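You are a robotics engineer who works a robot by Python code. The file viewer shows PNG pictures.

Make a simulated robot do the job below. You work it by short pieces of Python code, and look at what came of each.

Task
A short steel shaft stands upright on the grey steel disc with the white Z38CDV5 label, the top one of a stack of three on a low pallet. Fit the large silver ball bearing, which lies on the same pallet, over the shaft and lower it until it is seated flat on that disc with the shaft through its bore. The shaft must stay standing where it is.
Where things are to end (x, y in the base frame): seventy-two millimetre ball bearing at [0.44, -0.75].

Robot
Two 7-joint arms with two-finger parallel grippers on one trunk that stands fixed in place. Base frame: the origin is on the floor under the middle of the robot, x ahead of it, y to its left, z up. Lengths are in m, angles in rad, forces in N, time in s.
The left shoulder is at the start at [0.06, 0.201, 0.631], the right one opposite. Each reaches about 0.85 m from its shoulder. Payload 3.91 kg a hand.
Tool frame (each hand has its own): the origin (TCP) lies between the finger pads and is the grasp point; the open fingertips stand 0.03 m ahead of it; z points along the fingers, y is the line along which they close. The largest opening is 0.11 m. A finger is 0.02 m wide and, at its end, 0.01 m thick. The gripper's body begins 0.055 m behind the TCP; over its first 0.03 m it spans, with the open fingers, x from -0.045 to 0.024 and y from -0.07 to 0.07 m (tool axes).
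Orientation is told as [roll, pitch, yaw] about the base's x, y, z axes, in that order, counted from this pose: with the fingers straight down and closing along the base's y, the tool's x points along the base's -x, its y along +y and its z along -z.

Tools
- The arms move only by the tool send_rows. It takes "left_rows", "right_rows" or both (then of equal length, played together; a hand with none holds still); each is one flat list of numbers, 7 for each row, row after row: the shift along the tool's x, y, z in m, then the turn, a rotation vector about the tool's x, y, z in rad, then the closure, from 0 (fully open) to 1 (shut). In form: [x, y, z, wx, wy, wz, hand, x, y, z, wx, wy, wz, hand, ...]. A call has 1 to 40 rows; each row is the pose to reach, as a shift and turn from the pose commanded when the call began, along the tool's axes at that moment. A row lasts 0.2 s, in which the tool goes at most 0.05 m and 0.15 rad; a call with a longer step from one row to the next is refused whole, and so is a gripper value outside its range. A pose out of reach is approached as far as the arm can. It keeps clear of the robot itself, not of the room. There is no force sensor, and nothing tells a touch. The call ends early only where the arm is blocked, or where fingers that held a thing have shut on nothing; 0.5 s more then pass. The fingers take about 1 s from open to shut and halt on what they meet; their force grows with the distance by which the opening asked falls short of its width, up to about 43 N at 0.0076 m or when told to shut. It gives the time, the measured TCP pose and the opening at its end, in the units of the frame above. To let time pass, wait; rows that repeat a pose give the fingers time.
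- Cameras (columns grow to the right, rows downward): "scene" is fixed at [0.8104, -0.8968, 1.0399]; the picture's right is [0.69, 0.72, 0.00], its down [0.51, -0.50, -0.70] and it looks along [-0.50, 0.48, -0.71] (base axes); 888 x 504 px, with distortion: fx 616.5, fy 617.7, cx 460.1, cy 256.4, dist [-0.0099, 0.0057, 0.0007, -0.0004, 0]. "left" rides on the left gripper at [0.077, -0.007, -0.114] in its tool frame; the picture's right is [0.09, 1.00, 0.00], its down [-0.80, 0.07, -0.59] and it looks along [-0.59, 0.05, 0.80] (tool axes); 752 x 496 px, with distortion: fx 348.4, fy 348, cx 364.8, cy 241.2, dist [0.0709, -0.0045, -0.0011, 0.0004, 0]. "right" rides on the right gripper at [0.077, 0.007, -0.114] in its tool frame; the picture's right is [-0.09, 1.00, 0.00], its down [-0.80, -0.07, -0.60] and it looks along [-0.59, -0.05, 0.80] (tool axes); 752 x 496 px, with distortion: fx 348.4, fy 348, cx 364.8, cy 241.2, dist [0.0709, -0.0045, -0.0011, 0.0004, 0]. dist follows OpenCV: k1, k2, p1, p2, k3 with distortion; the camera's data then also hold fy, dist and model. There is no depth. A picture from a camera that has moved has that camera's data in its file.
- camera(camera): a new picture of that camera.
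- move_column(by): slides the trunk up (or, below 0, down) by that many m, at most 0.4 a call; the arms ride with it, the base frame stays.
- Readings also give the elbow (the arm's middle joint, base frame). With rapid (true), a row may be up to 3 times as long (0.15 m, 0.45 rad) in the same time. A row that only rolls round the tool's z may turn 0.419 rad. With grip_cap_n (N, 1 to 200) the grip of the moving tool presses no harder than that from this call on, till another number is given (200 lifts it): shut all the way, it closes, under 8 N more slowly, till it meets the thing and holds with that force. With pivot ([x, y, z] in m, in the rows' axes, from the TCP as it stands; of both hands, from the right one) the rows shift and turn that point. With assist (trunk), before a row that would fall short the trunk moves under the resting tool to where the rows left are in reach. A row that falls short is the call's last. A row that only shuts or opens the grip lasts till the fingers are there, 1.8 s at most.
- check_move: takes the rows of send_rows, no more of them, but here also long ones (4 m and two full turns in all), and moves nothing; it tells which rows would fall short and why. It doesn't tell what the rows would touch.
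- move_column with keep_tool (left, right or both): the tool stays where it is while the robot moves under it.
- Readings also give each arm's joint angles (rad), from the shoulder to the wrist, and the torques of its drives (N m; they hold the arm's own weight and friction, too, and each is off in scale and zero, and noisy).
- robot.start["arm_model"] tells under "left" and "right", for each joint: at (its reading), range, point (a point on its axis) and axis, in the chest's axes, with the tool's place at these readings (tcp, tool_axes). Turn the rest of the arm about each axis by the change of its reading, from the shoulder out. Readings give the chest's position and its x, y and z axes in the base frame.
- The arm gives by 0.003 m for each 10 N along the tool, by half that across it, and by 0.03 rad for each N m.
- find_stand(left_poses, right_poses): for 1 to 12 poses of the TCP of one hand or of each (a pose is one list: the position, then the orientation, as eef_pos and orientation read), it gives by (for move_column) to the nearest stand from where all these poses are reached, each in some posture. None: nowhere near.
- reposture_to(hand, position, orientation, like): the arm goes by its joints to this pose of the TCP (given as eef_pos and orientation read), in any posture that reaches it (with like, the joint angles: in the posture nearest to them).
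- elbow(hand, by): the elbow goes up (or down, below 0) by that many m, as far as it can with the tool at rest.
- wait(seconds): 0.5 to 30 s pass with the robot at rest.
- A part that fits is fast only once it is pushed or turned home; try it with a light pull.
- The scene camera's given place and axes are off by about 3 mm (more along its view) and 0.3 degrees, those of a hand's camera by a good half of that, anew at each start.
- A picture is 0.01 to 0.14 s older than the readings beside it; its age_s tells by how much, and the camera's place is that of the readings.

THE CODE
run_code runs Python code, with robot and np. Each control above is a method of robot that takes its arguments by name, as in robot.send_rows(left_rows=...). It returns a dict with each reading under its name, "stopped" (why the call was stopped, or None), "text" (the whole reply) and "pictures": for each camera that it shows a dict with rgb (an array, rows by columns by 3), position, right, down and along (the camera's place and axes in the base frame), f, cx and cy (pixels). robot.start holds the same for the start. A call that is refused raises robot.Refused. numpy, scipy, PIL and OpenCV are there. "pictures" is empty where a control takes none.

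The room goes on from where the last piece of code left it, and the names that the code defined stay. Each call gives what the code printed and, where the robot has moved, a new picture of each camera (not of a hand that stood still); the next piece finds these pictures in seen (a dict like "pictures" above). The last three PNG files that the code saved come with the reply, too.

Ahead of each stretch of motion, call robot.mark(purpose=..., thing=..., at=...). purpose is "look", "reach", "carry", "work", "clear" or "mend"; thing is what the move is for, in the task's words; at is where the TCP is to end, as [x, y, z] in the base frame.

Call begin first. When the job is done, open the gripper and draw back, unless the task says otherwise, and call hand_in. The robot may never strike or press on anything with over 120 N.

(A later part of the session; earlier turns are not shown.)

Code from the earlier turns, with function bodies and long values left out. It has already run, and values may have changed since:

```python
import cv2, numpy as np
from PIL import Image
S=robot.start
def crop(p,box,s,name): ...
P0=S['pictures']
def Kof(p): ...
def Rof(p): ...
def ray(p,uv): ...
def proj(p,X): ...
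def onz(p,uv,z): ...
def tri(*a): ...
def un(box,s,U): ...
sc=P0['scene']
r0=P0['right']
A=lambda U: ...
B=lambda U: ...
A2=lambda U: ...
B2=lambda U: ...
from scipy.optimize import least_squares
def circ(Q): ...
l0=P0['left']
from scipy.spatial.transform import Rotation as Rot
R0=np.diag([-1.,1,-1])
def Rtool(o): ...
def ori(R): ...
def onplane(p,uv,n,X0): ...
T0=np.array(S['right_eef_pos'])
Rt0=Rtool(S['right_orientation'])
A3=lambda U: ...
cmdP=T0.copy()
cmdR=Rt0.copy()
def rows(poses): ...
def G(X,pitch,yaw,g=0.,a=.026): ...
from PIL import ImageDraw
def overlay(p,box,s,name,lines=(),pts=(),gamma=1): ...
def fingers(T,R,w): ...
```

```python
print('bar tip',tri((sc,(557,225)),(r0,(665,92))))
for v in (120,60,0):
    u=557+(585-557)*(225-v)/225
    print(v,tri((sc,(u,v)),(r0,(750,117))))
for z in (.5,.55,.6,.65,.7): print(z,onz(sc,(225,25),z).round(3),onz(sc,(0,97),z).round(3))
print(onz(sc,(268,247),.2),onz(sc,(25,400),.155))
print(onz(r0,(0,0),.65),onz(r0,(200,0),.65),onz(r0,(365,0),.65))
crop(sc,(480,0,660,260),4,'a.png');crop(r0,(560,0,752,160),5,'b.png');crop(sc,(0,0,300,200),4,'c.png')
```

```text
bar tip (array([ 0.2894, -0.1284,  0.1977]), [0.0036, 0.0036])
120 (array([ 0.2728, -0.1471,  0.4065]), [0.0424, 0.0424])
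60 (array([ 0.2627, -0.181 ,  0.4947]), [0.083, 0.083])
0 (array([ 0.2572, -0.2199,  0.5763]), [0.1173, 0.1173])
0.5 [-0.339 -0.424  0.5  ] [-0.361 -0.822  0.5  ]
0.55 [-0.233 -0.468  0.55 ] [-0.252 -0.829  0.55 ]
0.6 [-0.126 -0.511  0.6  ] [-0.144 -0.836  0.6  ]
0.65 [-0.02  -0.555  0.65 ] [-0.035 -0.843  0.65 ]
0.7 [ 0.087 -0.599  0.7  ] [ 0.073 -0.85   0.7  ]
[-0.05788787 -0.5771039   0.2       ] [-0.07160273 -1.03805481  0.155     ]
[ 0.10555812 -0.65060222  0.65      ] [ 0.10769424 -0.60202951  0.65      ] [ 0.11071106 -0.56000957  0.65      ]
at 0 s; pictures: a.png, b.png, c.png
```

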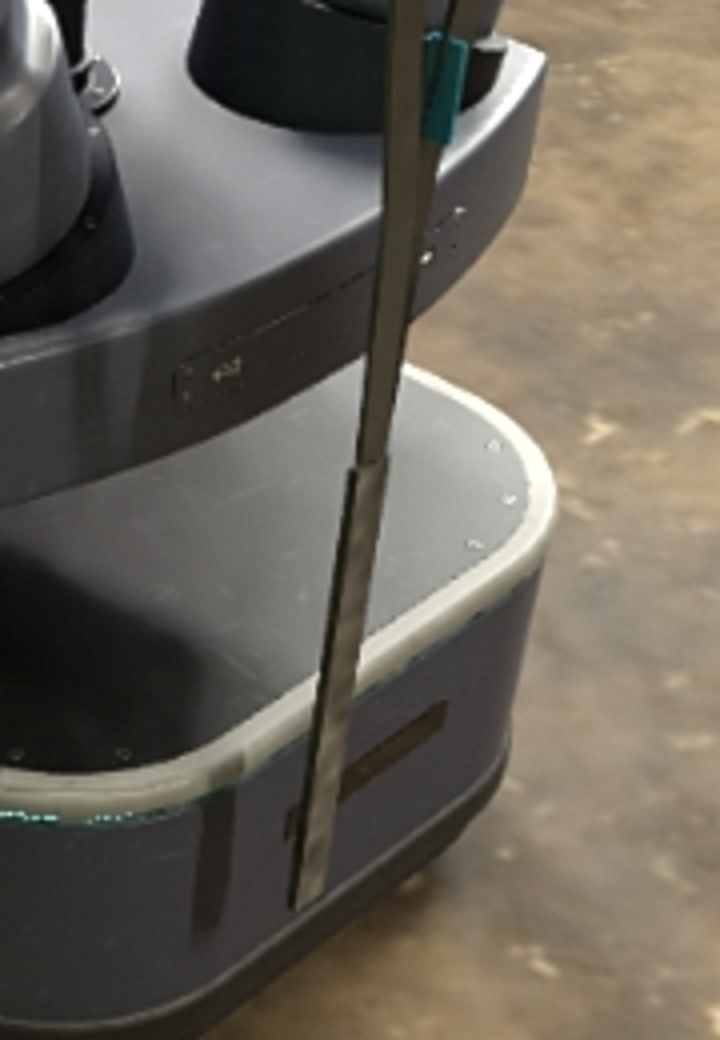

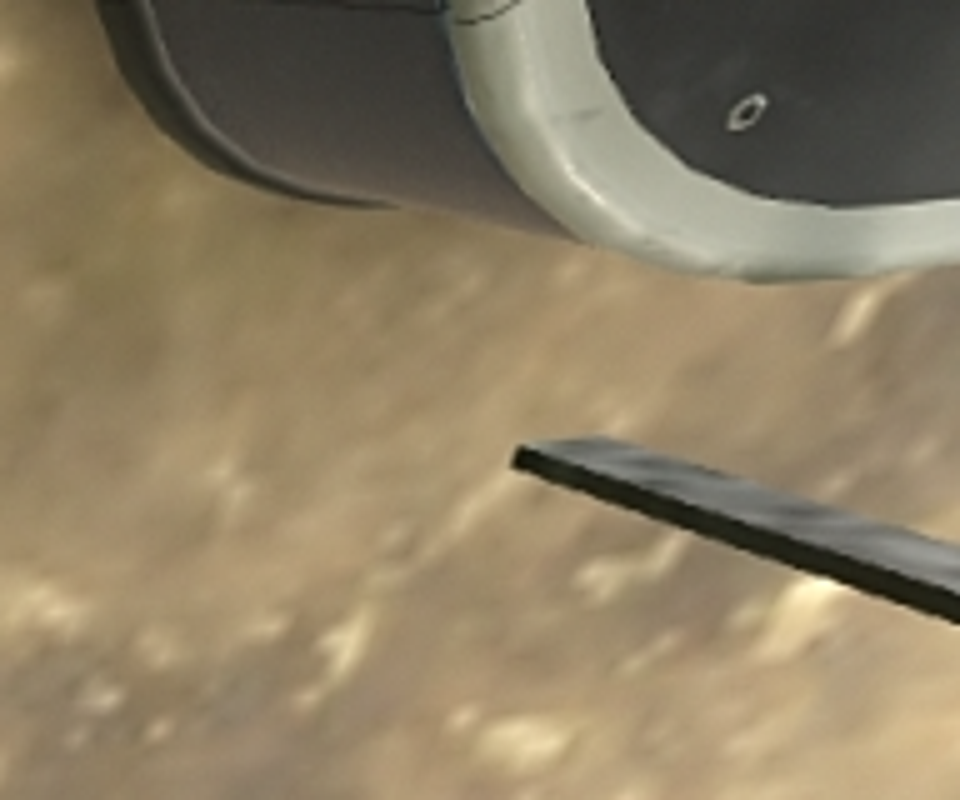

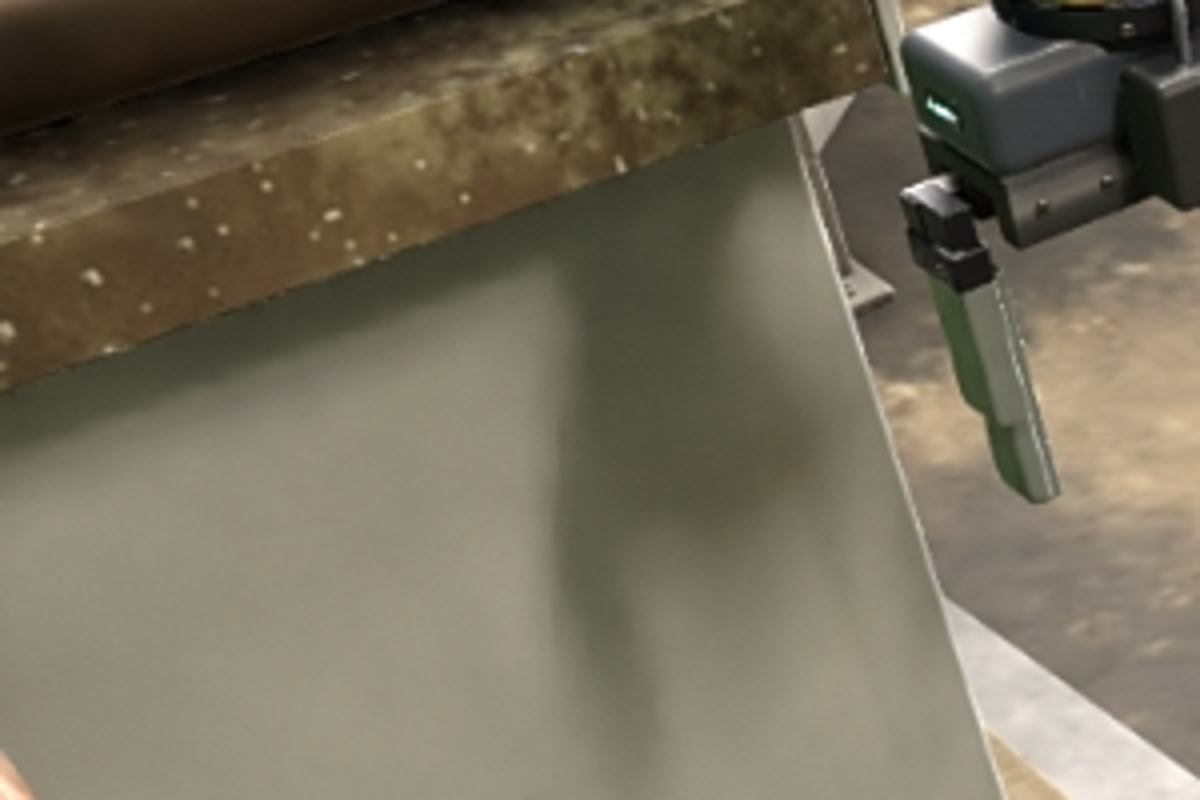

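```python
def ease(n):
    t=np.arange(1,n+1)/n; return t*t*(3-2*t)
def bez(C,s):
    C=[np.array(c,float) for c in C]
    while len(C)>1: C=[(1-s)*a+s*b for a,b in zip(C[:-1],C[1:])]
    return C[0]
def go(poses,**kw):
    global cmdP,cmdR,last
    r=robot.send_rows(right_rows=rows(poses),**kw); last=r
    cmdP,cmdR=np.array(poses[-1][0]),poses[-1][1]
    print('stopped',r['stopped']); print('cmd',cmdP.round(4),ori(cmdR).round(3))
    for k in r:
        if k.startswith('right_') or k in('time','chest position'): print(k,r[k])
    return r
X0=T0+Rt0[:,2]*.026
PIT=14
ps=[G(bez([X0,[.215,-.752,.49],[.206,-.752,.255]],s),PIT*min(1,s*1.5),0) for s in ease(15)]
print(max(np.linalg.norm(np.diff([p[0] for p in ps],axis=0),axis=1)))
print(robot.check_move(right_rows=rows(ps))['text'])
robot.mark(purpose='reach',thing='large silver ball bearing',at=[float(v) for v in ps[-1][0]])
m1=go(ps)
```

```text
0.04121066457213879
every row is in reach
stopped None
cmd [ 0.2123 -0.752   0.2802] [0.    0.244 0.   ]
time 4.0
right_eef_pos [0.2117, -0.7526, 0.2804]
right_orientation [-0.001, 0.245, -0.002]
right_width 0.1101
right_joint angles [1.127, 1.141, -0.298, 0.757, -0.091, 1.014, -1.138]
right_joint torques [-3.03, -20.43, -0.61, -4.92, -0.3, 0.11, -0.03]
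right_elbow [0.189, -0.5081, 0.6682]
chest position [0.0009, -0.0011, 0.6301]
at 4 s; pictures: scene, right
```

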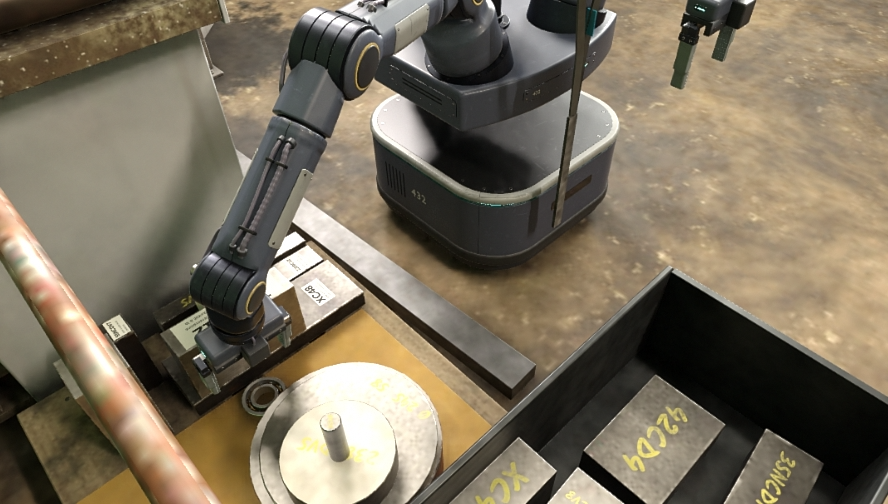

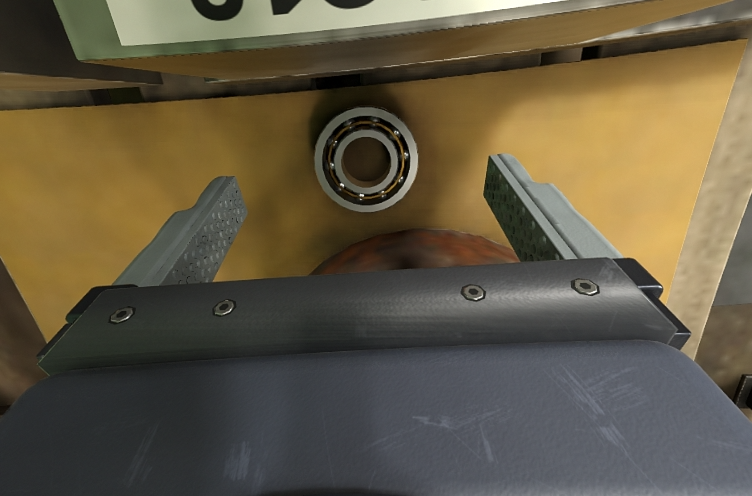

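```python
r1=seen['right'];s1=seen['scene']
print({a:b for a,b in r1.items() if a!='rgb'})
def ring(c,r,n=90): 
    t=np.linspace(0,2*np.pi,n);return np.array(c)+np.c_[r*np.cos(t),r*np.sin(t),0*t]
overlay(r1,(300,95,435,225),8,'a.png')
overlay(s1,(165,240,335,430),6,'b.png',fingers(m1['right_eef_pos'],Rtool(m1['right_orientation']),.11),[r1['position']])
overlay(r1,(0,0,752,300),2,'c.png')
```

```text
{'position': array([ 0.1647, -0.7466,  0.4117]), 'right': array([ 0.0872,  0.9959, -0.0232]), 'down': array([ 0.9201, -0.0717,  0.385 ]), 'along': array([ 0.3818, -0.0549, -0.9226]), 'f': 348.4, 'cx': 364.8, 'cy': 241.2, 'fy': 348.0, 'dist': array([ 0.0709, -0.0045, -0.0011,  0.0004,  0.    ]), 'model': 'radial', 'age_s': 0.025}
at 4 s; pictures: a.png, b.png, c.png
```

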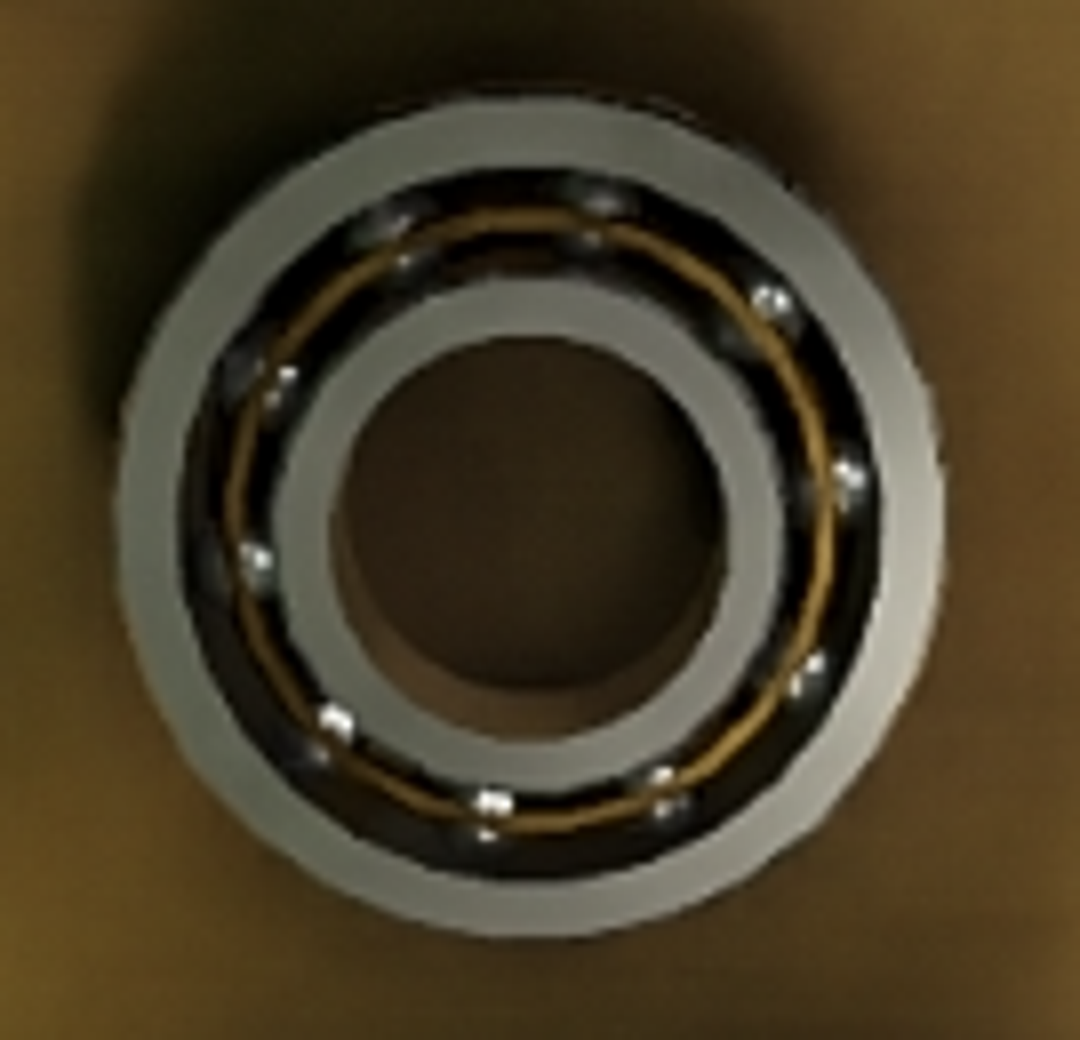

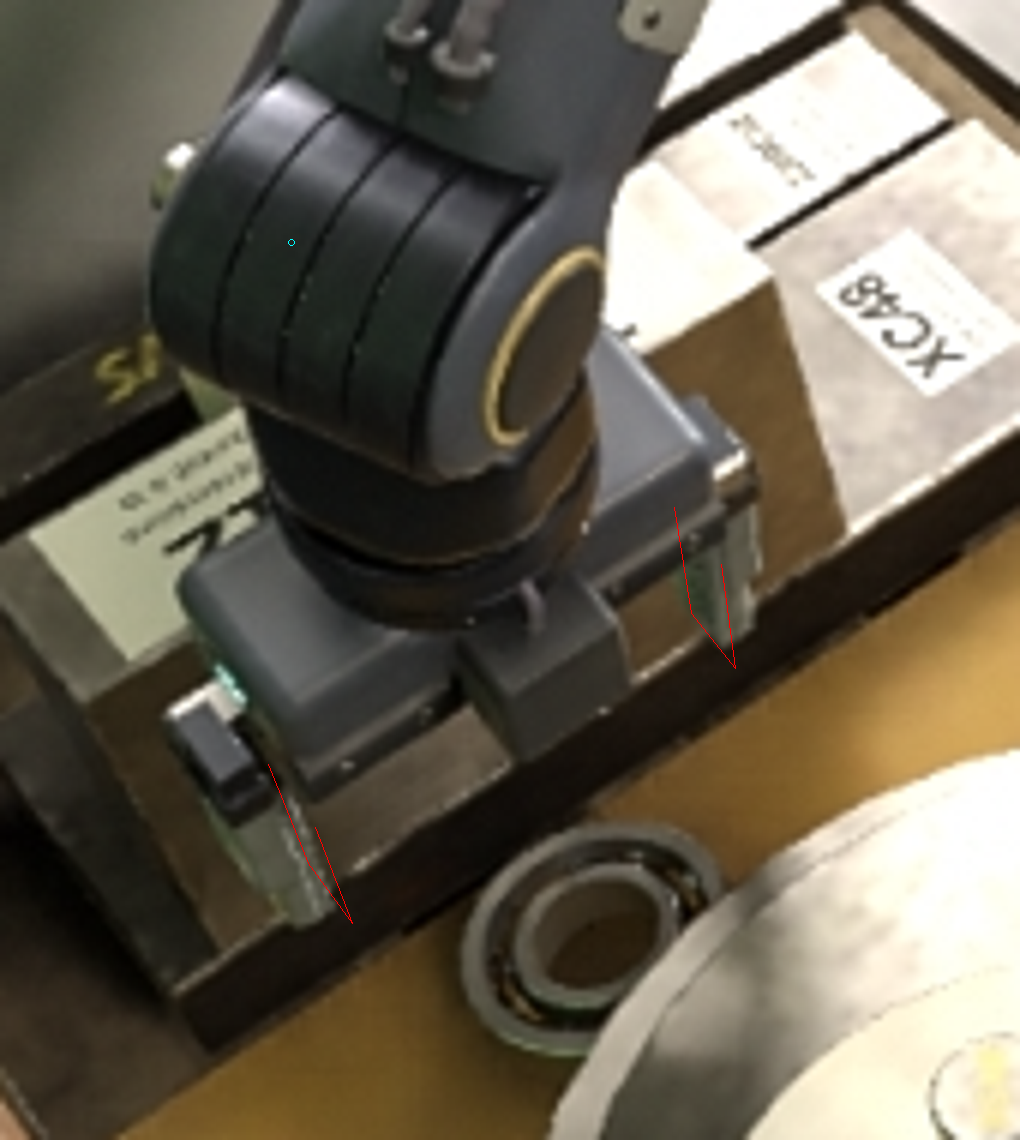

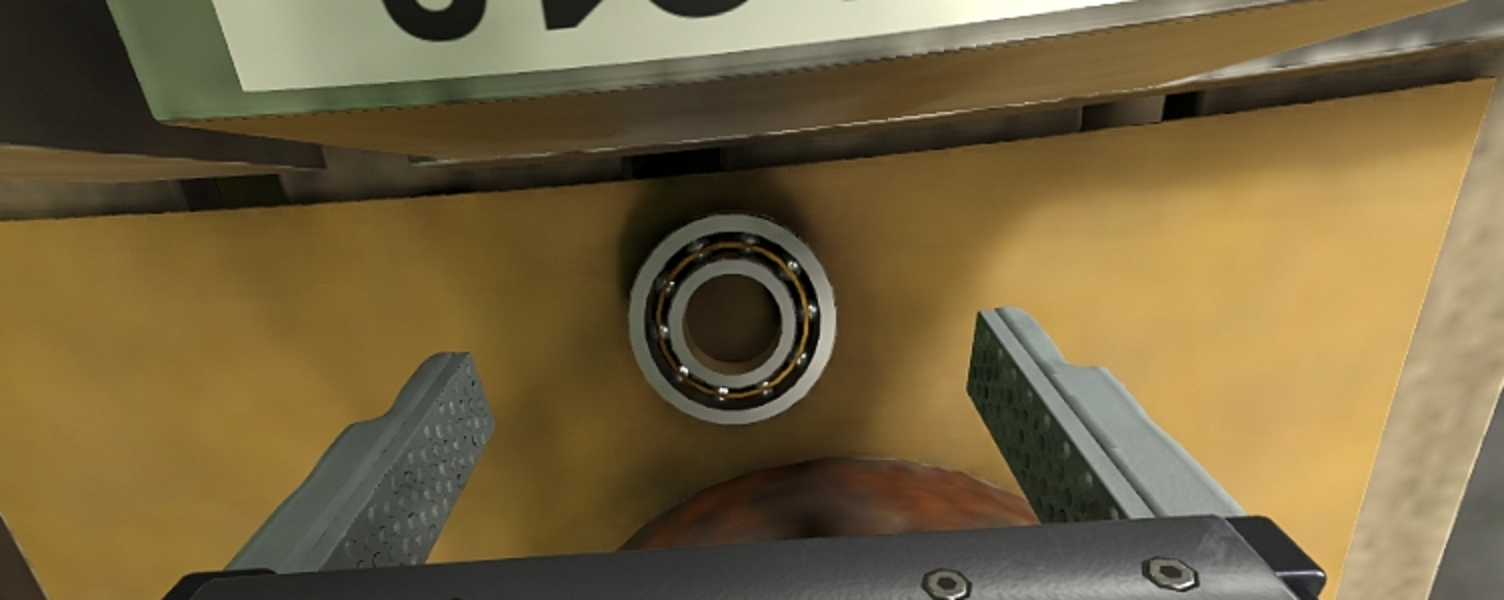

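```python
def adj(p,d):
    q=dict(p);R=Rof(p);q['position']=p['position']+R.T@d[:3];R2=Rot.from_rotvec(d[3:6]).as_matrix()@R
    q['right'],q['down'],q['along']=R2;return q
C1=lambda U:un((300,95),8,U);C2=lambda U:un((0,0),2,U);F=lambda U:un((170,130),4,U);L8=lambda U:un((640,0),8,U);S6=lambda U:un((165,240),6,U)
T1=np.array(m1['right_eef_pos']);Rt1=Rtool(m1['right_orientation']);TL=np.array(S['left_eef_pos']);RL=Rtool(S['left_orientation'])
h=.0555
cams={'s':(sc,0),'r0':(r0,1),'r1':(r1,1)}
known=[]
for c,T,R in(('r0',T0,Rt0),('r1',T1,Rt1)):
    for U,x,y in[((261,184),.01,-h),((310,328),-.01,-h),((1278,101),.01,h),((1256,262),-.01,h)]: known.append((c,T+R@[x,y,.03],F(U),2.))
for uv,T,R,x,y in[(A3((920,580)),T0,Rt0,.01,h),(A3((983,620)),T0,Rt0,-.01,h),(A3((456,863)),T0,Rt0,-.01,-h),(L8((570,460)),TL,RL,.01,h),(L8((660,496)),TL,RL,-.01,h),(L8((357,700)),TL,RL,-.01,-h),(S6((722,645)),T1,Rt1,-.01,h),(S6((333,903)),T1,Rt1,-.01,-h)]:
    known.append(('s',T+R@[x,y,.03],uv,.9))
pts={'c1':[('s',A2((400,630))),('r0',B2((397,137))),('r1',C2((158,122)))],
'lab':[('s',A2((428,602))),('r0',B2((429,128))),('r1',C2((243,91)))],
'yel':[('s',A2((1128,436))),('r0',B2((1184,62))),('r1',C2((1494,78)))],
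'c2':[('s',A2((856,345))),('r0',B2((917,97)))],
'xc':[('s',A2((1135,368))),('r0',B2((1220,40)))],
'stop':[('s',A((553,408))),('r0',B((260,991)))],
'sbase':[('s',A((597,565))),('r0',B((305,861)))],
'0':[('s',A((1022,375))),('r0',B((630,805)))]}
rings=[('r1',[C1(u) for u in[(530,96),(116,520),(530,938),(945,520),(235,222),(822,815),(235,815),(822,220)]],.036),
('r1',[C1(u) for u in[(530,335),(331,540),(530,743),(729,540)]],.0175),
('r0',[B(u) for u in [(195,66),(121,145),(240,273),(316,190),(282,105),(155,230)]],.036),
('s',[A(u) for u in [(240,184),(110,295),(165,370),(325,230),(160,210)]],.036)]
names=list(pts)
def res(x):
    c={k:adj(p,x[6*i:6*i+6]) for k,(p,i) in cams.items()}
    r=list(x[:6]/[.003,.003,.005,.005,.005,.005])+list(x[6:12]/[.0018,.0018,.0025,.003,.003,.003])
    for k,X,uv,s in known: r+=list((proj(c[k],X)[0]-uv)/s)
    for i,n in enumerate(names):
        for k,uv in pts[n]: r+=list((proj(c[k],x[15+3*i:18+3*i])[0]-uv)/.8)
    for k,uv,rad in rings:
        Q=onz(c[k],uv,x[14]);d=np.linalg.norm(c[k]['position']-x[12:15])
        r+=list((np.linalg.norm(Q-x[12:15],axis=1)-rad)/d*c[k]['f']/.6)
    return np.array(r)
x0=np.r_[np.zeros(12),.205,-.752,.172,np.concatenate([tri(*[(cams[k][0],uv) for k,uv in pts[n]])[0] for n in names])]
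sol=least_squares(res,x0,x_scale=.001);x=sol.x;sd=np.sqrt(np.diag(np.linalg.inv(sol.jac.T@sol.jac)))
print(np.sqrt(np.mean(sol.fun**2)),x[:12].round(4));print('bearing top',x[12:15].round(4),sd[12:15].round(4))
for i,n in enumerate(names): print(n,x[15+3*i:18+3*i].round(4),sd[15+3*i:18+3*i].round(4))
dS,dR=x[:6].copy(),x[6:12].copy();Bt=x[12:15].copy()
a0,a1,aS=adj(r0,dR),adj(r1,dR),adj(s1,dS)
for z in (.225,.23,.235,.24):
  print(z,'bottom disc',circ(np.r_[onz(a0,[B(u) for u in [(340,376),(150,430),(62,600),(600,490),(697,690)]],z),onz(aS,[A(u) for u in [(150,600),(195,810),(230,350),(380,205),(1110,500)]],z)]))
print('base of bottom disc',onz(a1,[C2((860,458)),C2((700,492)),C2((1020,490))],Bt[2]-.017))
overlay(a1,(300,95,435,225),8,'a.png',[ring(Bt,.036),ring(Bt,.0175),ring(Bt-[0,0,.017],.0175)])
```

```text
0.6857872344102638 [ 0.0046 -0.0015 -0.0017  0.0085 -0.0005 -0.0019  0.0028  0.0015  0.0034
 -0.002   0.004   0.0031]
bearing top [ 0.2094 -0.754   0.1642] [0.0004 0.0003 0.001 ]
c1 [ 0.1527 -0.8301  0.2918] [0.0005 0.0009 0.0013]
lab [ 0.1497 -0.8161  0.2924] [0.0005 0.0009 0.0015]
yel [ 0.1618 -0.5207  0.1462] [0.0008 0.0011 0.0014]
c2 [ 0.1522 -0.6308  0.2893] [0.0008 0.0008 0.0019]
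xc [ 0.1532 -0.5057  0.1745] [0.0011 0.0011 0.0026]
stop [ 0.4411 -0.7497  0.3771] [0.001  0.0009 0.0015]
sbase [ 0.441  -0.751   0.2981] [0.0011 0.0009 0.0018]
0 [ 0.4555 -0.6203  0.2519] [0.0011 0.0011 0.002 ]
0.225 bottom disc (array([ 0.4009, -0.7219]), np.float64(0.1349), np.float64(0.0023))
0.23 bottom disc (array([ 0.4013, -0.7212]), np.float64(0.1346), np.float64(0.0011))
0.235 bottom disc (array([ 0.4017, -0.7204]), np.float64(0.1343), np.float64(0.0012))
0.24 bottom disc (array([ 0.4019, -0.7195]), np.float64(0.1341), np.float64(0.0025))
base of bottom disc [[ 0.2684267  -0.70823734  0.14715251]
 [ 0.2783841  -0.77338161  0.14715251]
 [ 0.28698499 -0.64561029  0.14715251]]
at 4 s; pictures: a.png
```

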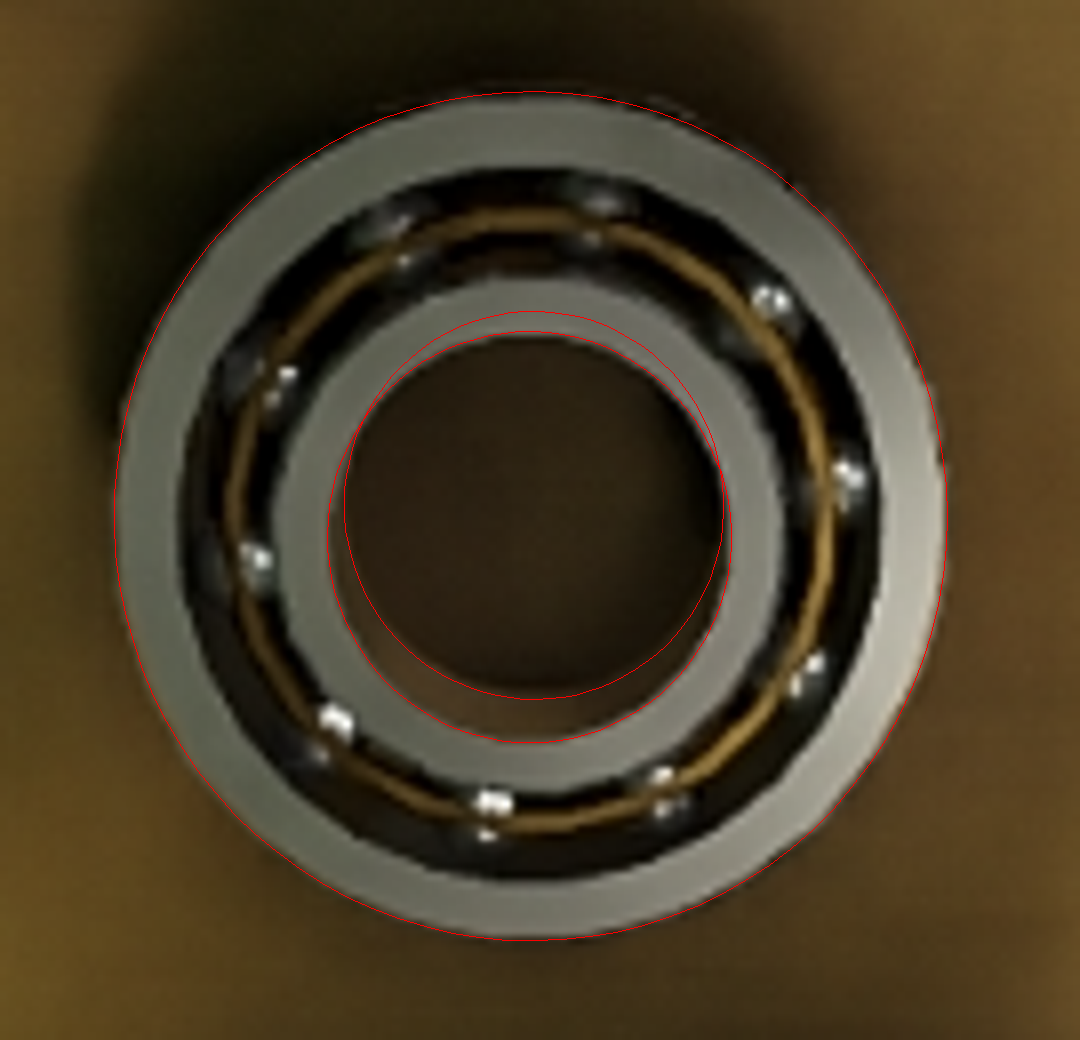

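```python
Xa=cmdP+cmdR[:,2]*.03; Xg=np.array([.2045,-.7537,.154]); PIT=11
ps=[G(bez([Xa,Xg+[0,0,.05],Xg],s),14+(PIT-14)*min(1,s*1.6),0,g=.14*s,a=.03) for s in ease(8)]
chk=ps+[G(Xg+[0,0,.17],PIT,0,a=.03),G([.32,-.74,.42],PIT,55,a=.03),G([.442,-.755,.41],PIT,105,a=.03),G([.442,-.755,.302],PIT,105,a=.03)]
t=robot.check_move(right_rows=rows(chk))['text'];print(t)
if t.startswith('every'):
    robot.mark(purpose='reach',thing='large silver ball bearing',at=[float(v) for v in ps[-1][0]])
    m2=go(ps)
```

```text
every row is in reach
stopped None
cmd [ 0.2102 -0.7537  0.1834] [0.    0.192 0.   ]
time 6.2
right_eef_pos [0.2112, -0.763, 0.1973]
right_orientation [-0.051, 0.181, -0.011]
right_width 0.0937
right_joint angles [1.199, 1.368, -0.262, 0.539, -0.066, 0.929, -1.141]
right_joint torques [-0.93, -5.83, 0.75, 2.37, 0.54, 1.1, -0.2]
right_elbow [0.1799, -0.5143, 0.5868]
chest position [-0.001, -0.0001, 0.6316]
at 6 s; pictures: scene, right
```

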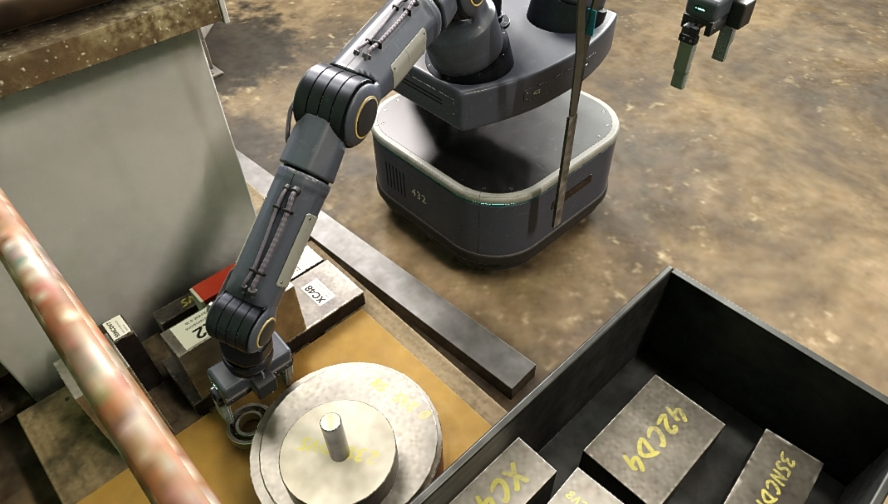

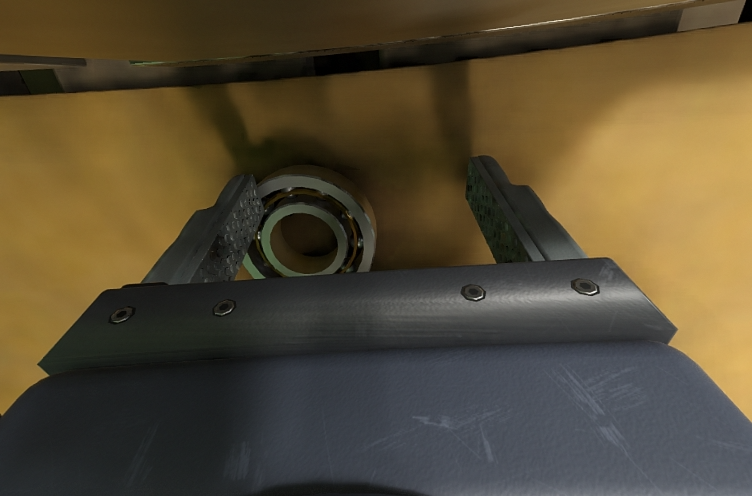

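```python
print(m2['text'])
r2=adj(seen['right'],dR);s2=adj(seen['scene'],dS)
T2=np.array(m2['right_eef_pos']);Rt2=Rtool(m2['right_orientation'])
print(np.array(fingers(T2,Rt2,.0937))[:,1:3].round(4))
overlay(r2,(210,130,410,300),6,'a.png',fingers(T2,Rt2,.0937),gamma=.7)
overlay(s2,(180,330,320,470),8,'b.png',fingers(T2,Rt2,.0937)+[ring(Bt,.036)],gamma=.8)
```

```text
time: 6.2
left_eef_pos: [0.4443, -0.0229, 0.5814]
left_orientation: [0.001, 0.002, 0.001]
left_width: 0.1103
left_joint angles: [-0.829, 0.726, -0.344, 1.518, -0.08, 1.115, 0.59]
left_joint torques: [-3.44, -10.2, 0.3, -4.33, -0.09, 0.2, -0.07]
left_elbow: [0.2112, 0.1327, 0.9253]
right_eef_pos: [0.2112, -0.763, 0.1973]
right_orientation: [-0.051, 0.181, -0.011]
right_width: 0.0937
right_joint angles: [1.199, 1.368, -0.262, 0.539, -0.066, 0.929, -1.141]
right_joint torques: [-0.93, -5.83, 0.75, 2.37, 0.54, 1.1, -0.2]
right_elbow: [0.1799, -0.5143, 0.5868]
right joints allow a turn about the tool's z of: [4.363, -1.92]
trunk travel left (down, up): [-0.075, 0.515]
chest position: [-0.001, -0.0001, 0.6316]
chest axes: [[1.0, 0.0, -0.0009], [0.0, 1.0, -0.0002], [0.0009, 0.0002, 1.0]]
[[[ 0.1959 -0.8112  0.172 ]
  [ 0.2155 -0.8114  0.1684]]

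 [[ 0.196  -0.7176  0.1673]
  [ 0.2157 -0.7178  0.1637]]]
at 6 s; pictures: a.png, b.png
```

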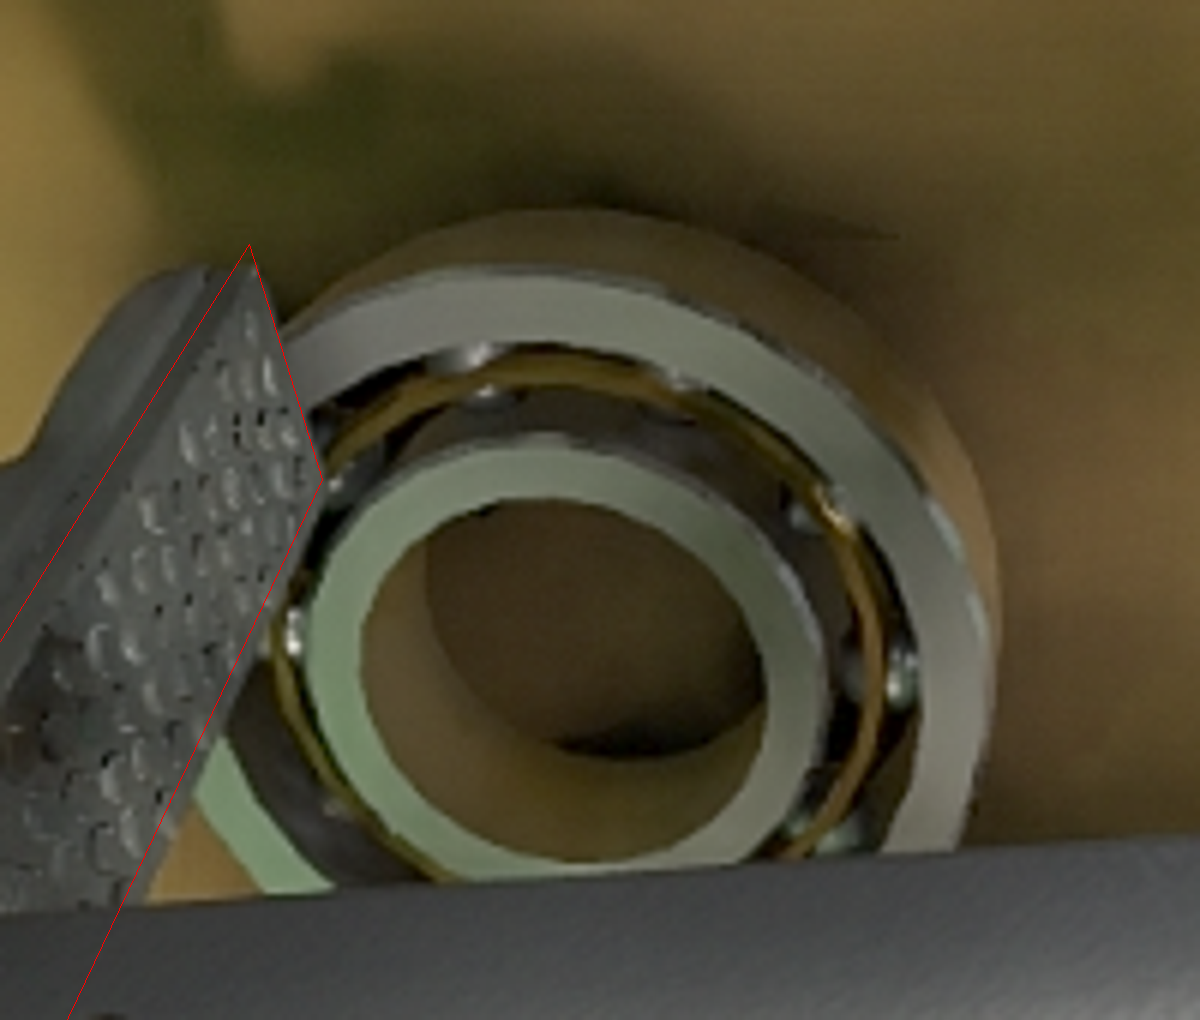

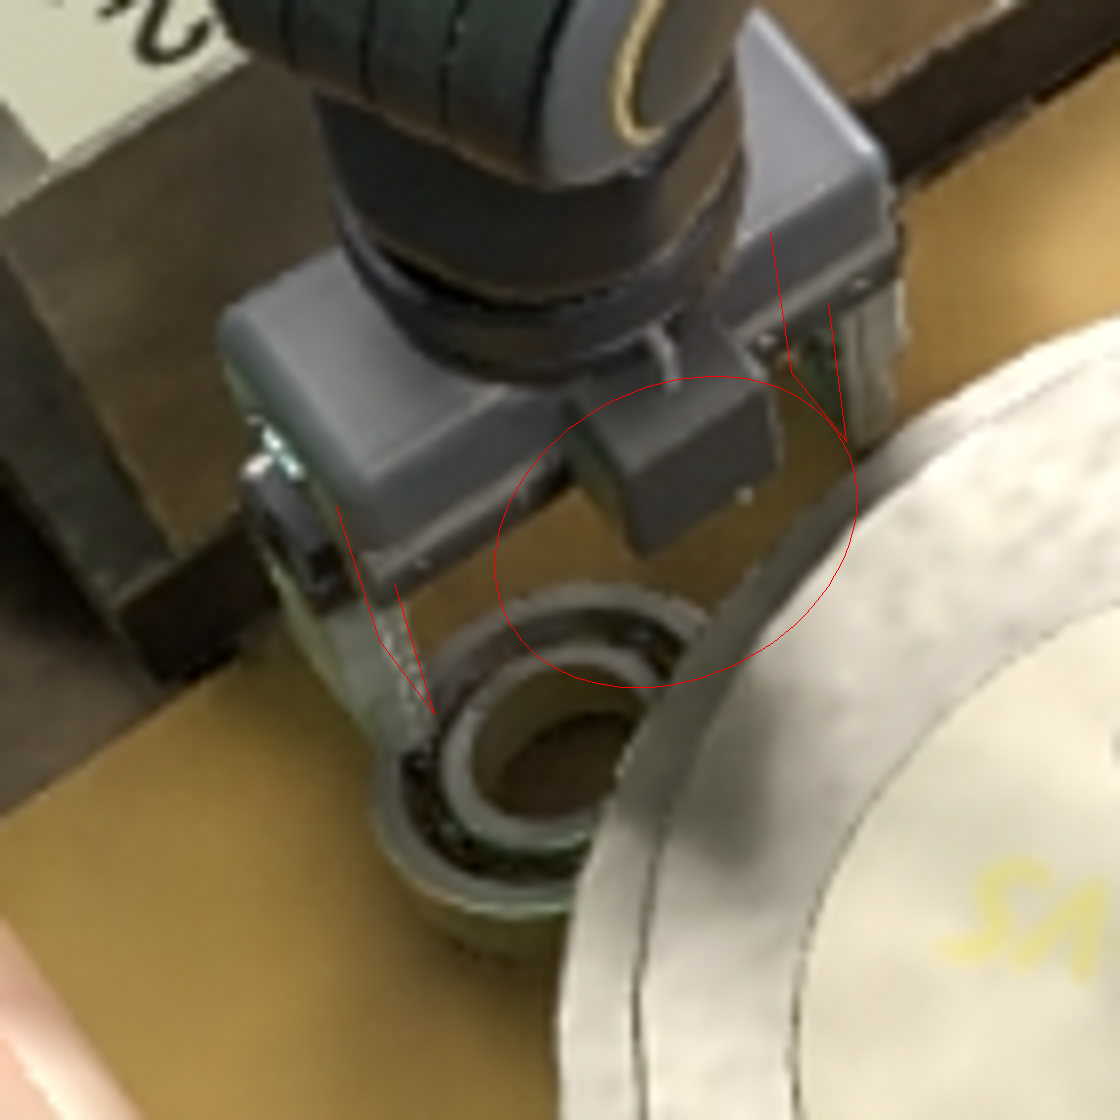

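```python
D=lambda U:un((210,130),6,U);E=lambda U:un((180,330),8,U)
for z in (.164,.166,.168):
    print(z,'bore',circ(onz(r2,[D(u) for u in[(545,497),(359,660),(765,690),(590,862),(420,535),(700,555),(420,800),(720,810)]],z)),
     'outer',circ(onz(r2,[D(u) for u in[(490,266),(750,325),(930,500),(991,690),(300,340),(230,845)]],z)),
     'scene',circ(onz(s2,[E(u) for u in[(600,585),(372,790),(520,912),(440,655),(410,870),(700,610)]],z)))
print('bottom',[ (z,circ(onz(r2,[D(u) for u in[(570,207),(400,250),(800,275),(940,420),(997,580)]],z))) for z in (.145,.147,.149,.151)])
# gripper's side box in the tool frame, from three scene views
def intool(p,T,R):
    q=dict(p);q['position']=R.T@(p['position']-T)
    for k in('right','down','along'):q[k]=R.T@p[k]
    return q
print('box bl',tri((intool(aS,T0,Rt0),A3((675,368))),(intool(aS,T2,Rt2),E((645,557))),(intool(aS,TL,RL),L8((780,236)))))
print('box br',tri((intool(aS,T0,Rt0),A3((820,305))),(intool(aS,T2,Rt2),E((778,470))),(intool(aS,TL,RL),L8((868,186)))))
print('rail bl',tri((intool(aS,T0,Rt0),A3((385,435))),(intool(aS,T2,Rt2),E((388,603))),(intool(aS,TL,RL),L8((548,295)))))
print('body tl',tri((intool(aS,T0,Rt0),A3((335,145))),(intool(aS,T2,Rt2),E((372,478))),(intool(aS,TL,RL),L8((625,35)))))
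print('mid disc',circ(onz(a0,[B(u) for u in [(340,455),(160,510),(560,530),(668,720),(560,910)]],.253)))
```

```text
0.164 bore (array([ 0.237 , -0.7966]), np.float64(0.0175), np.float64(0.0002)) outer (array([ 0.2369, -0.796 ]), np.float64(0.0359), np.float64(0.0003)) scene (array([ 0.2359, -0.796 ]), np.float64(0.0356), np.float64(0.0004))
0.166 bore (array([ 0.236, -0.796]), np.float64(0.0173), np.float64(0.0002)) outer (array([ 0.2359, -0.7954]), np.float64(0.0355), np.float64(0.0003)) scene (array([ 0.2372, -0.7962]), np.float64(0.0355), np.float64(0.0004))
0.168 bore (array([ 0.2351, -0.7954]), np.float64(0.017), np.float64(0.0002)) outer (array([ 0.2349, -0.7948]), np.float64(0.035), np.float64(0.0003)) scene (array([ 0.2386, -0.7964]), np.float64(0.0355), np.float64(0.0004))
bottom [(0.145, (array([ 0.2369, -0.7966]), np.float64(0.0361), np.float64(0.0002))), (0.147, (array([ 0.2361, -0.796 ]), np.float64(0.0357), np.float64(0.0002))), (0.149, (array([ 0.2352, -0.7955]), np.float64(0.0353), np.float64(0.0002))), (0.151, (array([ 0.2344, -0.7949]), np.float64(0.0349), np.float64(0.0002)))]
box bl (array([-0.045 , -0.0147, -0.0593]), [0.0007, 0.002, 0.0014])
box br (array([-0.0462,  0.0128, -0.0604]), [0.001, 0.0016, 0.0008])
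rail bl (array([-0.0231, -0.0543, -0.0546]), [0.0014, 0.0018, 0.0005])
body tl (array([-0.0216, -0.0502, -0.0993]), [0.0014, 0.0021, 0.0011])
mid disc (array([ 0.4074, -0.7188]), np.float64(0.1196), np.float64(0.0005))
at 6 s; pictures: none, as the robot has not moved
```

```python
Xa=Xg.copy();Xh=np.array([.2312,-.796,.182])
ps=[]
for s in ease(9):
    X=bez([Xa,Xa+[0,0,.052],Xh+[-.008,.012,.016],Xh],s)
    ps.append(G(X,PIT,0,g=.14 if s<.3 else 0.,a=.03));print(X.round(3))
robot.mark(purpose='mend',thing='large silver ball bearing',at=[float(v) for v in ps[-1][0]])
m3=go(ps)
```

```text
[ 0.205 -0.754  0.159]
[ 0.205 -0.755  0.171]
[ 0.208 -0.759  0.183]
[ 0.212 -0.766  0.192]
[ 0.218 -0.775  0.194]
[ 0.223 -0.784  0.192]
[ 0.228 -0.791  0.188]
[ 0.23  -0.795  0.184]
[ 0.231 -0.796  0.182]
stopped None
cmd [ 0.2369 -0.796   0.2114] [0.    0.192 0.   ]
time 8.0
right_eef_pos [0.2275, -0.7831, 0.222]
right_orientation [-0.003, 0.193, -0.006]
right_width 0.1096
right_joint angles [1.239, 1.524, -0.246, 0.077, -0.058, 1.274, -1.171]
right_joint torques [-2.46, -20.88, 0.08, -6.34, -0.22, 0.0, -0.09]
right_elbow [0.1701, -0.5047, 0.5357]
chest position [0.0014, -0.0013, 0.6311]
at 8 s; pictures: scene, right
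```

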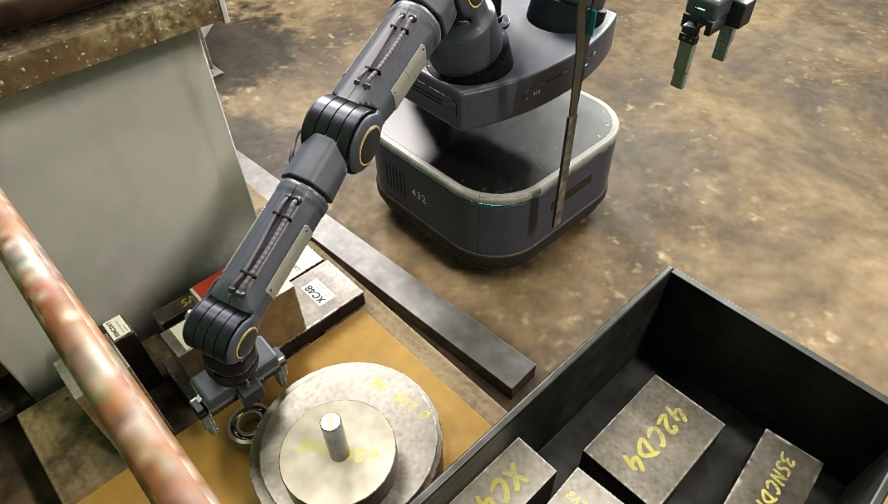

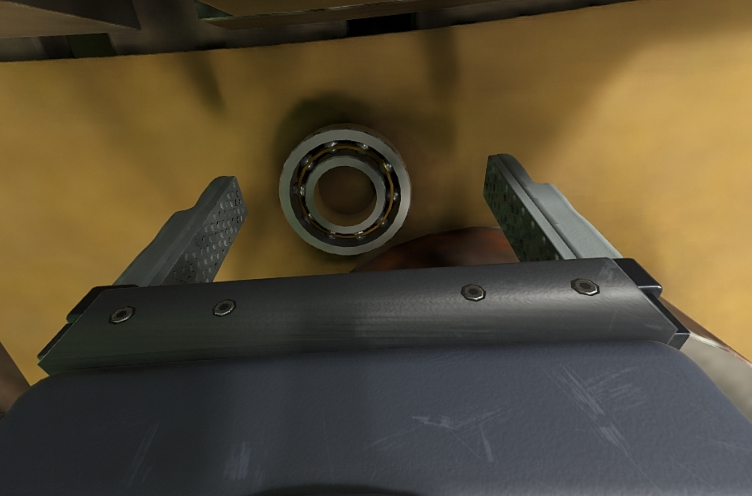

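```python
print([l for l in m3['text'].split('\n') if not l.startswith('left')])
robot.mark(purpose='mend',thing='large silver ball bearing',at=[float(v) for v in m3['right_eef_pos']])
m4=robot.move_column(by=-.06,keep_tool='right');print(m4['text'])
cmdP=np.array(m4['right_eef_pos']);cmdR=Rtool(m4['right_orientation'])
```

```text
['time: 8.0', 'right_eef_pos: [0.2275, -0.7831, 0.222]', 'right_orientation: [-0.003, 0.193, -0.006]', 'right_width: 0.1096', 'right_joint angles: [1.239, 1.524, -0.246, 0.077, -0.058, 1.274, -1.171]', 'right_joint torques: [-2.46, -20.88, 0.08, -6.34, -0.22, 0.0, -0.09]', 'right_elbow: [0.1701, -0.5047, 0.5357]', 'right hand out of reach, approached as far as the arm can: row 7 (row 7: joint 4 at its end (1 is at the shoulder); short by 0.01 m and 0.0 rad)', "right joints allow a turn about the tool's z of: [4.189, -1.745]", 'trunk travel left (down, up): [-0.075, 0.515]', 'chest position: [0.0014, -0.0013, 0.6311]', 'chest axes: [[1.0, 0.0, -0.0015], [0.0, 1.0, 0.002], [0.0015, -0.002, 1.0]]']
time: 9.5
left_eef_pos: [0.4447, -0.0234, 0.523]
left_orientation: [0.001, 0.002, 0.001]
left_width: 0.1103
left_joint angles: [-0.829, 0.724, -0.34, 1.52, -0.082, 1.115, 0.592]
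left_joint torques: [-3.15, -9.18, 0.35, -4.14, -0.08, -0.02, -0.05]
left_elbow: [0.2112, 0.1309, 0.8656]
right_eef_pos: [0.2268, -0.7849, 0.2238]
right_orientation: [-0.005, 0.193, -0.004]
right_width: 0.1096
right_joint angles: [1.182, 1.255, -0.253, 0.463, -0.061, 1.161, -1.176]
right_joint torques: [-2.24, -20.18, -0.5, -6.04, -0.19, 0.19, -0.01]
right_elbow: [0.1809, -0.5163, 0.5654]
trunk travel left (down, up): [-0.015, 0.575]
chest position: [0.0013, -0.0013, 0.5706]
chest axes: [[1.0, 0.0, -0.0015], [0.0, 1.0, 0.002], [0.0015, -0.002, 1.0]]
at 9 s; pictures: scene, left
```

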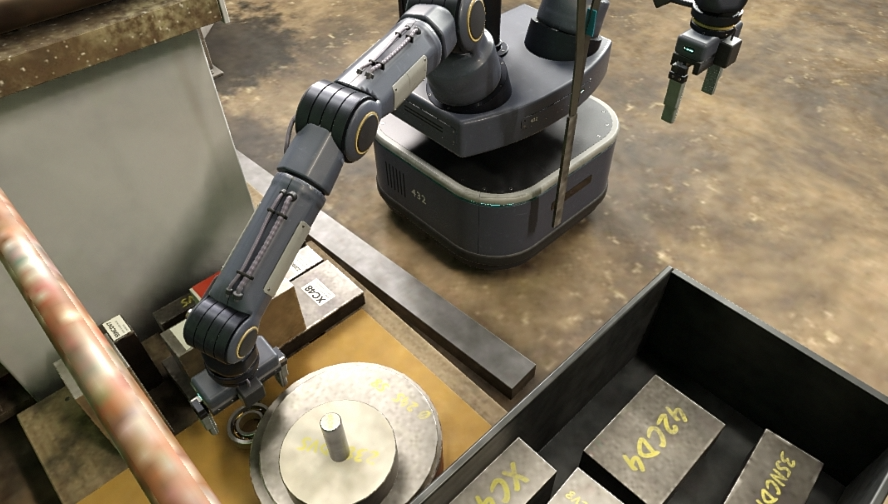

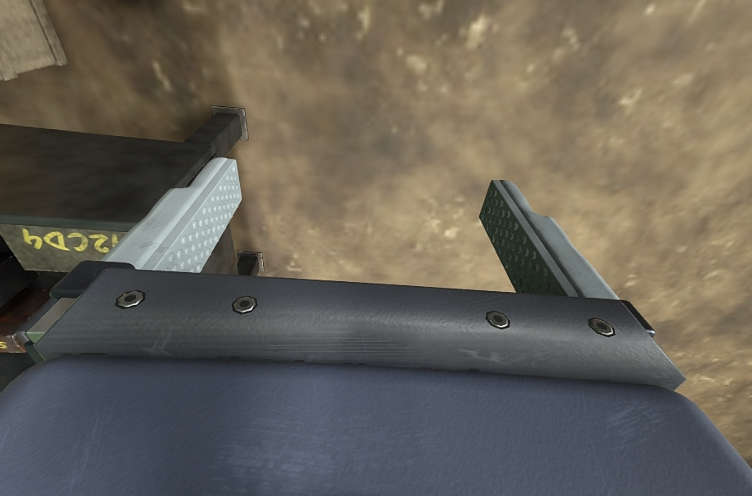

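```python
r4=adj(robot.camera(camera='right')['pictures']['right'],dR)
Bn=np.array([.2362,-.796,.1655])
overlay(r4,(260,110,430,270),6,'a.png',[ring(Bn,.036),ring(Bn,.0175),ring(Bn-[0,0,.0195],.0175)])
def boxpts(xs,ys,zs,d=.004):
    g=[np.linspace(a,b,max(2,int(abs(b-a)/d)+1)) for a,b in(xs,ys,zs)];return np.array(np.meshgrid(*g)).reshape(3,-1).T
def hand(w):
    cp=np.array([.077,.007,-.114]);CR=np.array([[-.09,1,0],[-.8,-.07,-.6],[-.59,-.05,.8]])
    return {'fing':np.r_[tuple(boxpts((-.0105,.0105),(s*w/2,s*(w/2+t)),z) for s in(-1,1) for t,z in((.011,(0,.03)),(.016,(-.07,.005))))],
     'rail':boxpts((-.024,.024),(-.055,.055),(-.1,-.055)),'box':boxpts((-.046,-.024),(-.015,.015),(-.095,-.059)),
     'cam':cp+boxpts((-.028,.028),(-.021,.021),(-.025,0))@CR}
def dcyl(Q,c,r,z):
    a=np.linalg.norm(Q[:,:2]-c,axis=1)-r;b=Q[:,2]-z
    return np.where((a>0)&(b>0),np.hypot(a,b),np.maximum(a,b)).min()
def dbox(Q,lo,hi):
    d=np.maximum(np.array(lo)-Q,Q-np.array(hi));return (np.linalg.norm(np.maximum(d,0),axis=1)+np.minimum(d.max(1),0)).min()
def clear(P,R,g):
    o=[]
    for k,Q in hand(.11*(1-g)).items():
        Q=P+Q@R.T
        o+=[(dcyl(Q,[.4015,-.7205],.1345,.233),k,'d1'),(dcyl(Q,[.4074,-.7188],.121,.254),k,'d2'),(dbox(Q,[0,-1,0],[.154,-.63,.294]),k,'block'),(Q[:,1].min()+.895,k,'pipeplane')]
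    return [(round(float(a),4),b,c) for a,b,c in sorted(o)[:3]]
def GB(Xb,pitch,yaw,g,off=.005):
    u=np.array([np.cos(np.radians(yaw)),np.sin(np.radians(yaw)),0]);return G(np.array(Xb)-off*u,pitch,yaw,g,a=.03)
sh=np.array([.0606,-.2019,.571])
for pit in (9,11):
  for yaw in (30,40,50,60):
    p=GB([.2362,-.796,.158],pit,yaw,.1)
    print(pit,yaw,round(np.linalg.norm(p[0]-p[1][:,2]*.205-sh),4),clear(*p),robot.check_move(right_rows=rows([p]))['text'][:60])
```

```text
9 30 0.639 [(0.0057, 'box', 'd1'), (0.0081, 'cam', 'block'), (0.0091, 'box', 'd2')] every row is in reach
9 40 0.6339 [(0.0057, 'box', 'd1'), (0.008, 'box', 'd2'), (0.0082, 'cam', 'block')] every row is in reach
9 50 0.6291 [(0.0052, 'rail', 'd1'), (0.0057, 'box', 'd1'), (0.0096, 'box', 'd2')] every row is in reach
9 60 0.6248 [(0.0023, 'fing', 'd1'), (0.0052, 'rail', 'd1'), (0.0057, 'box', 'd1')] every row is in reach
11 30 0.638 [(0.0036, 'box', 'd1'), (0.0054, 'box', 'd2'), (0.0111, 'cam', 'block')] every row is in reach
11 40 0.6316 [(0.0036, 'box', 'd1'), (0.0046, 'box', 'd2'), (0.007, 'rail', 'd1')] every row is in reach
11 50 0.6256 [(0.0036, 'box', 'd1'), (0.0039, 'rail', 'd1'), (0.0064, 'box', 'd2')] every row is in reach
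11 60 0.6202 [(-0.0, 'fing', 'd1'), (0.0036, 'box', 'd1'), (0.0039, 'rail', 'd1')] every row is in reach
at 9 s; pictures: scene, a.png
```

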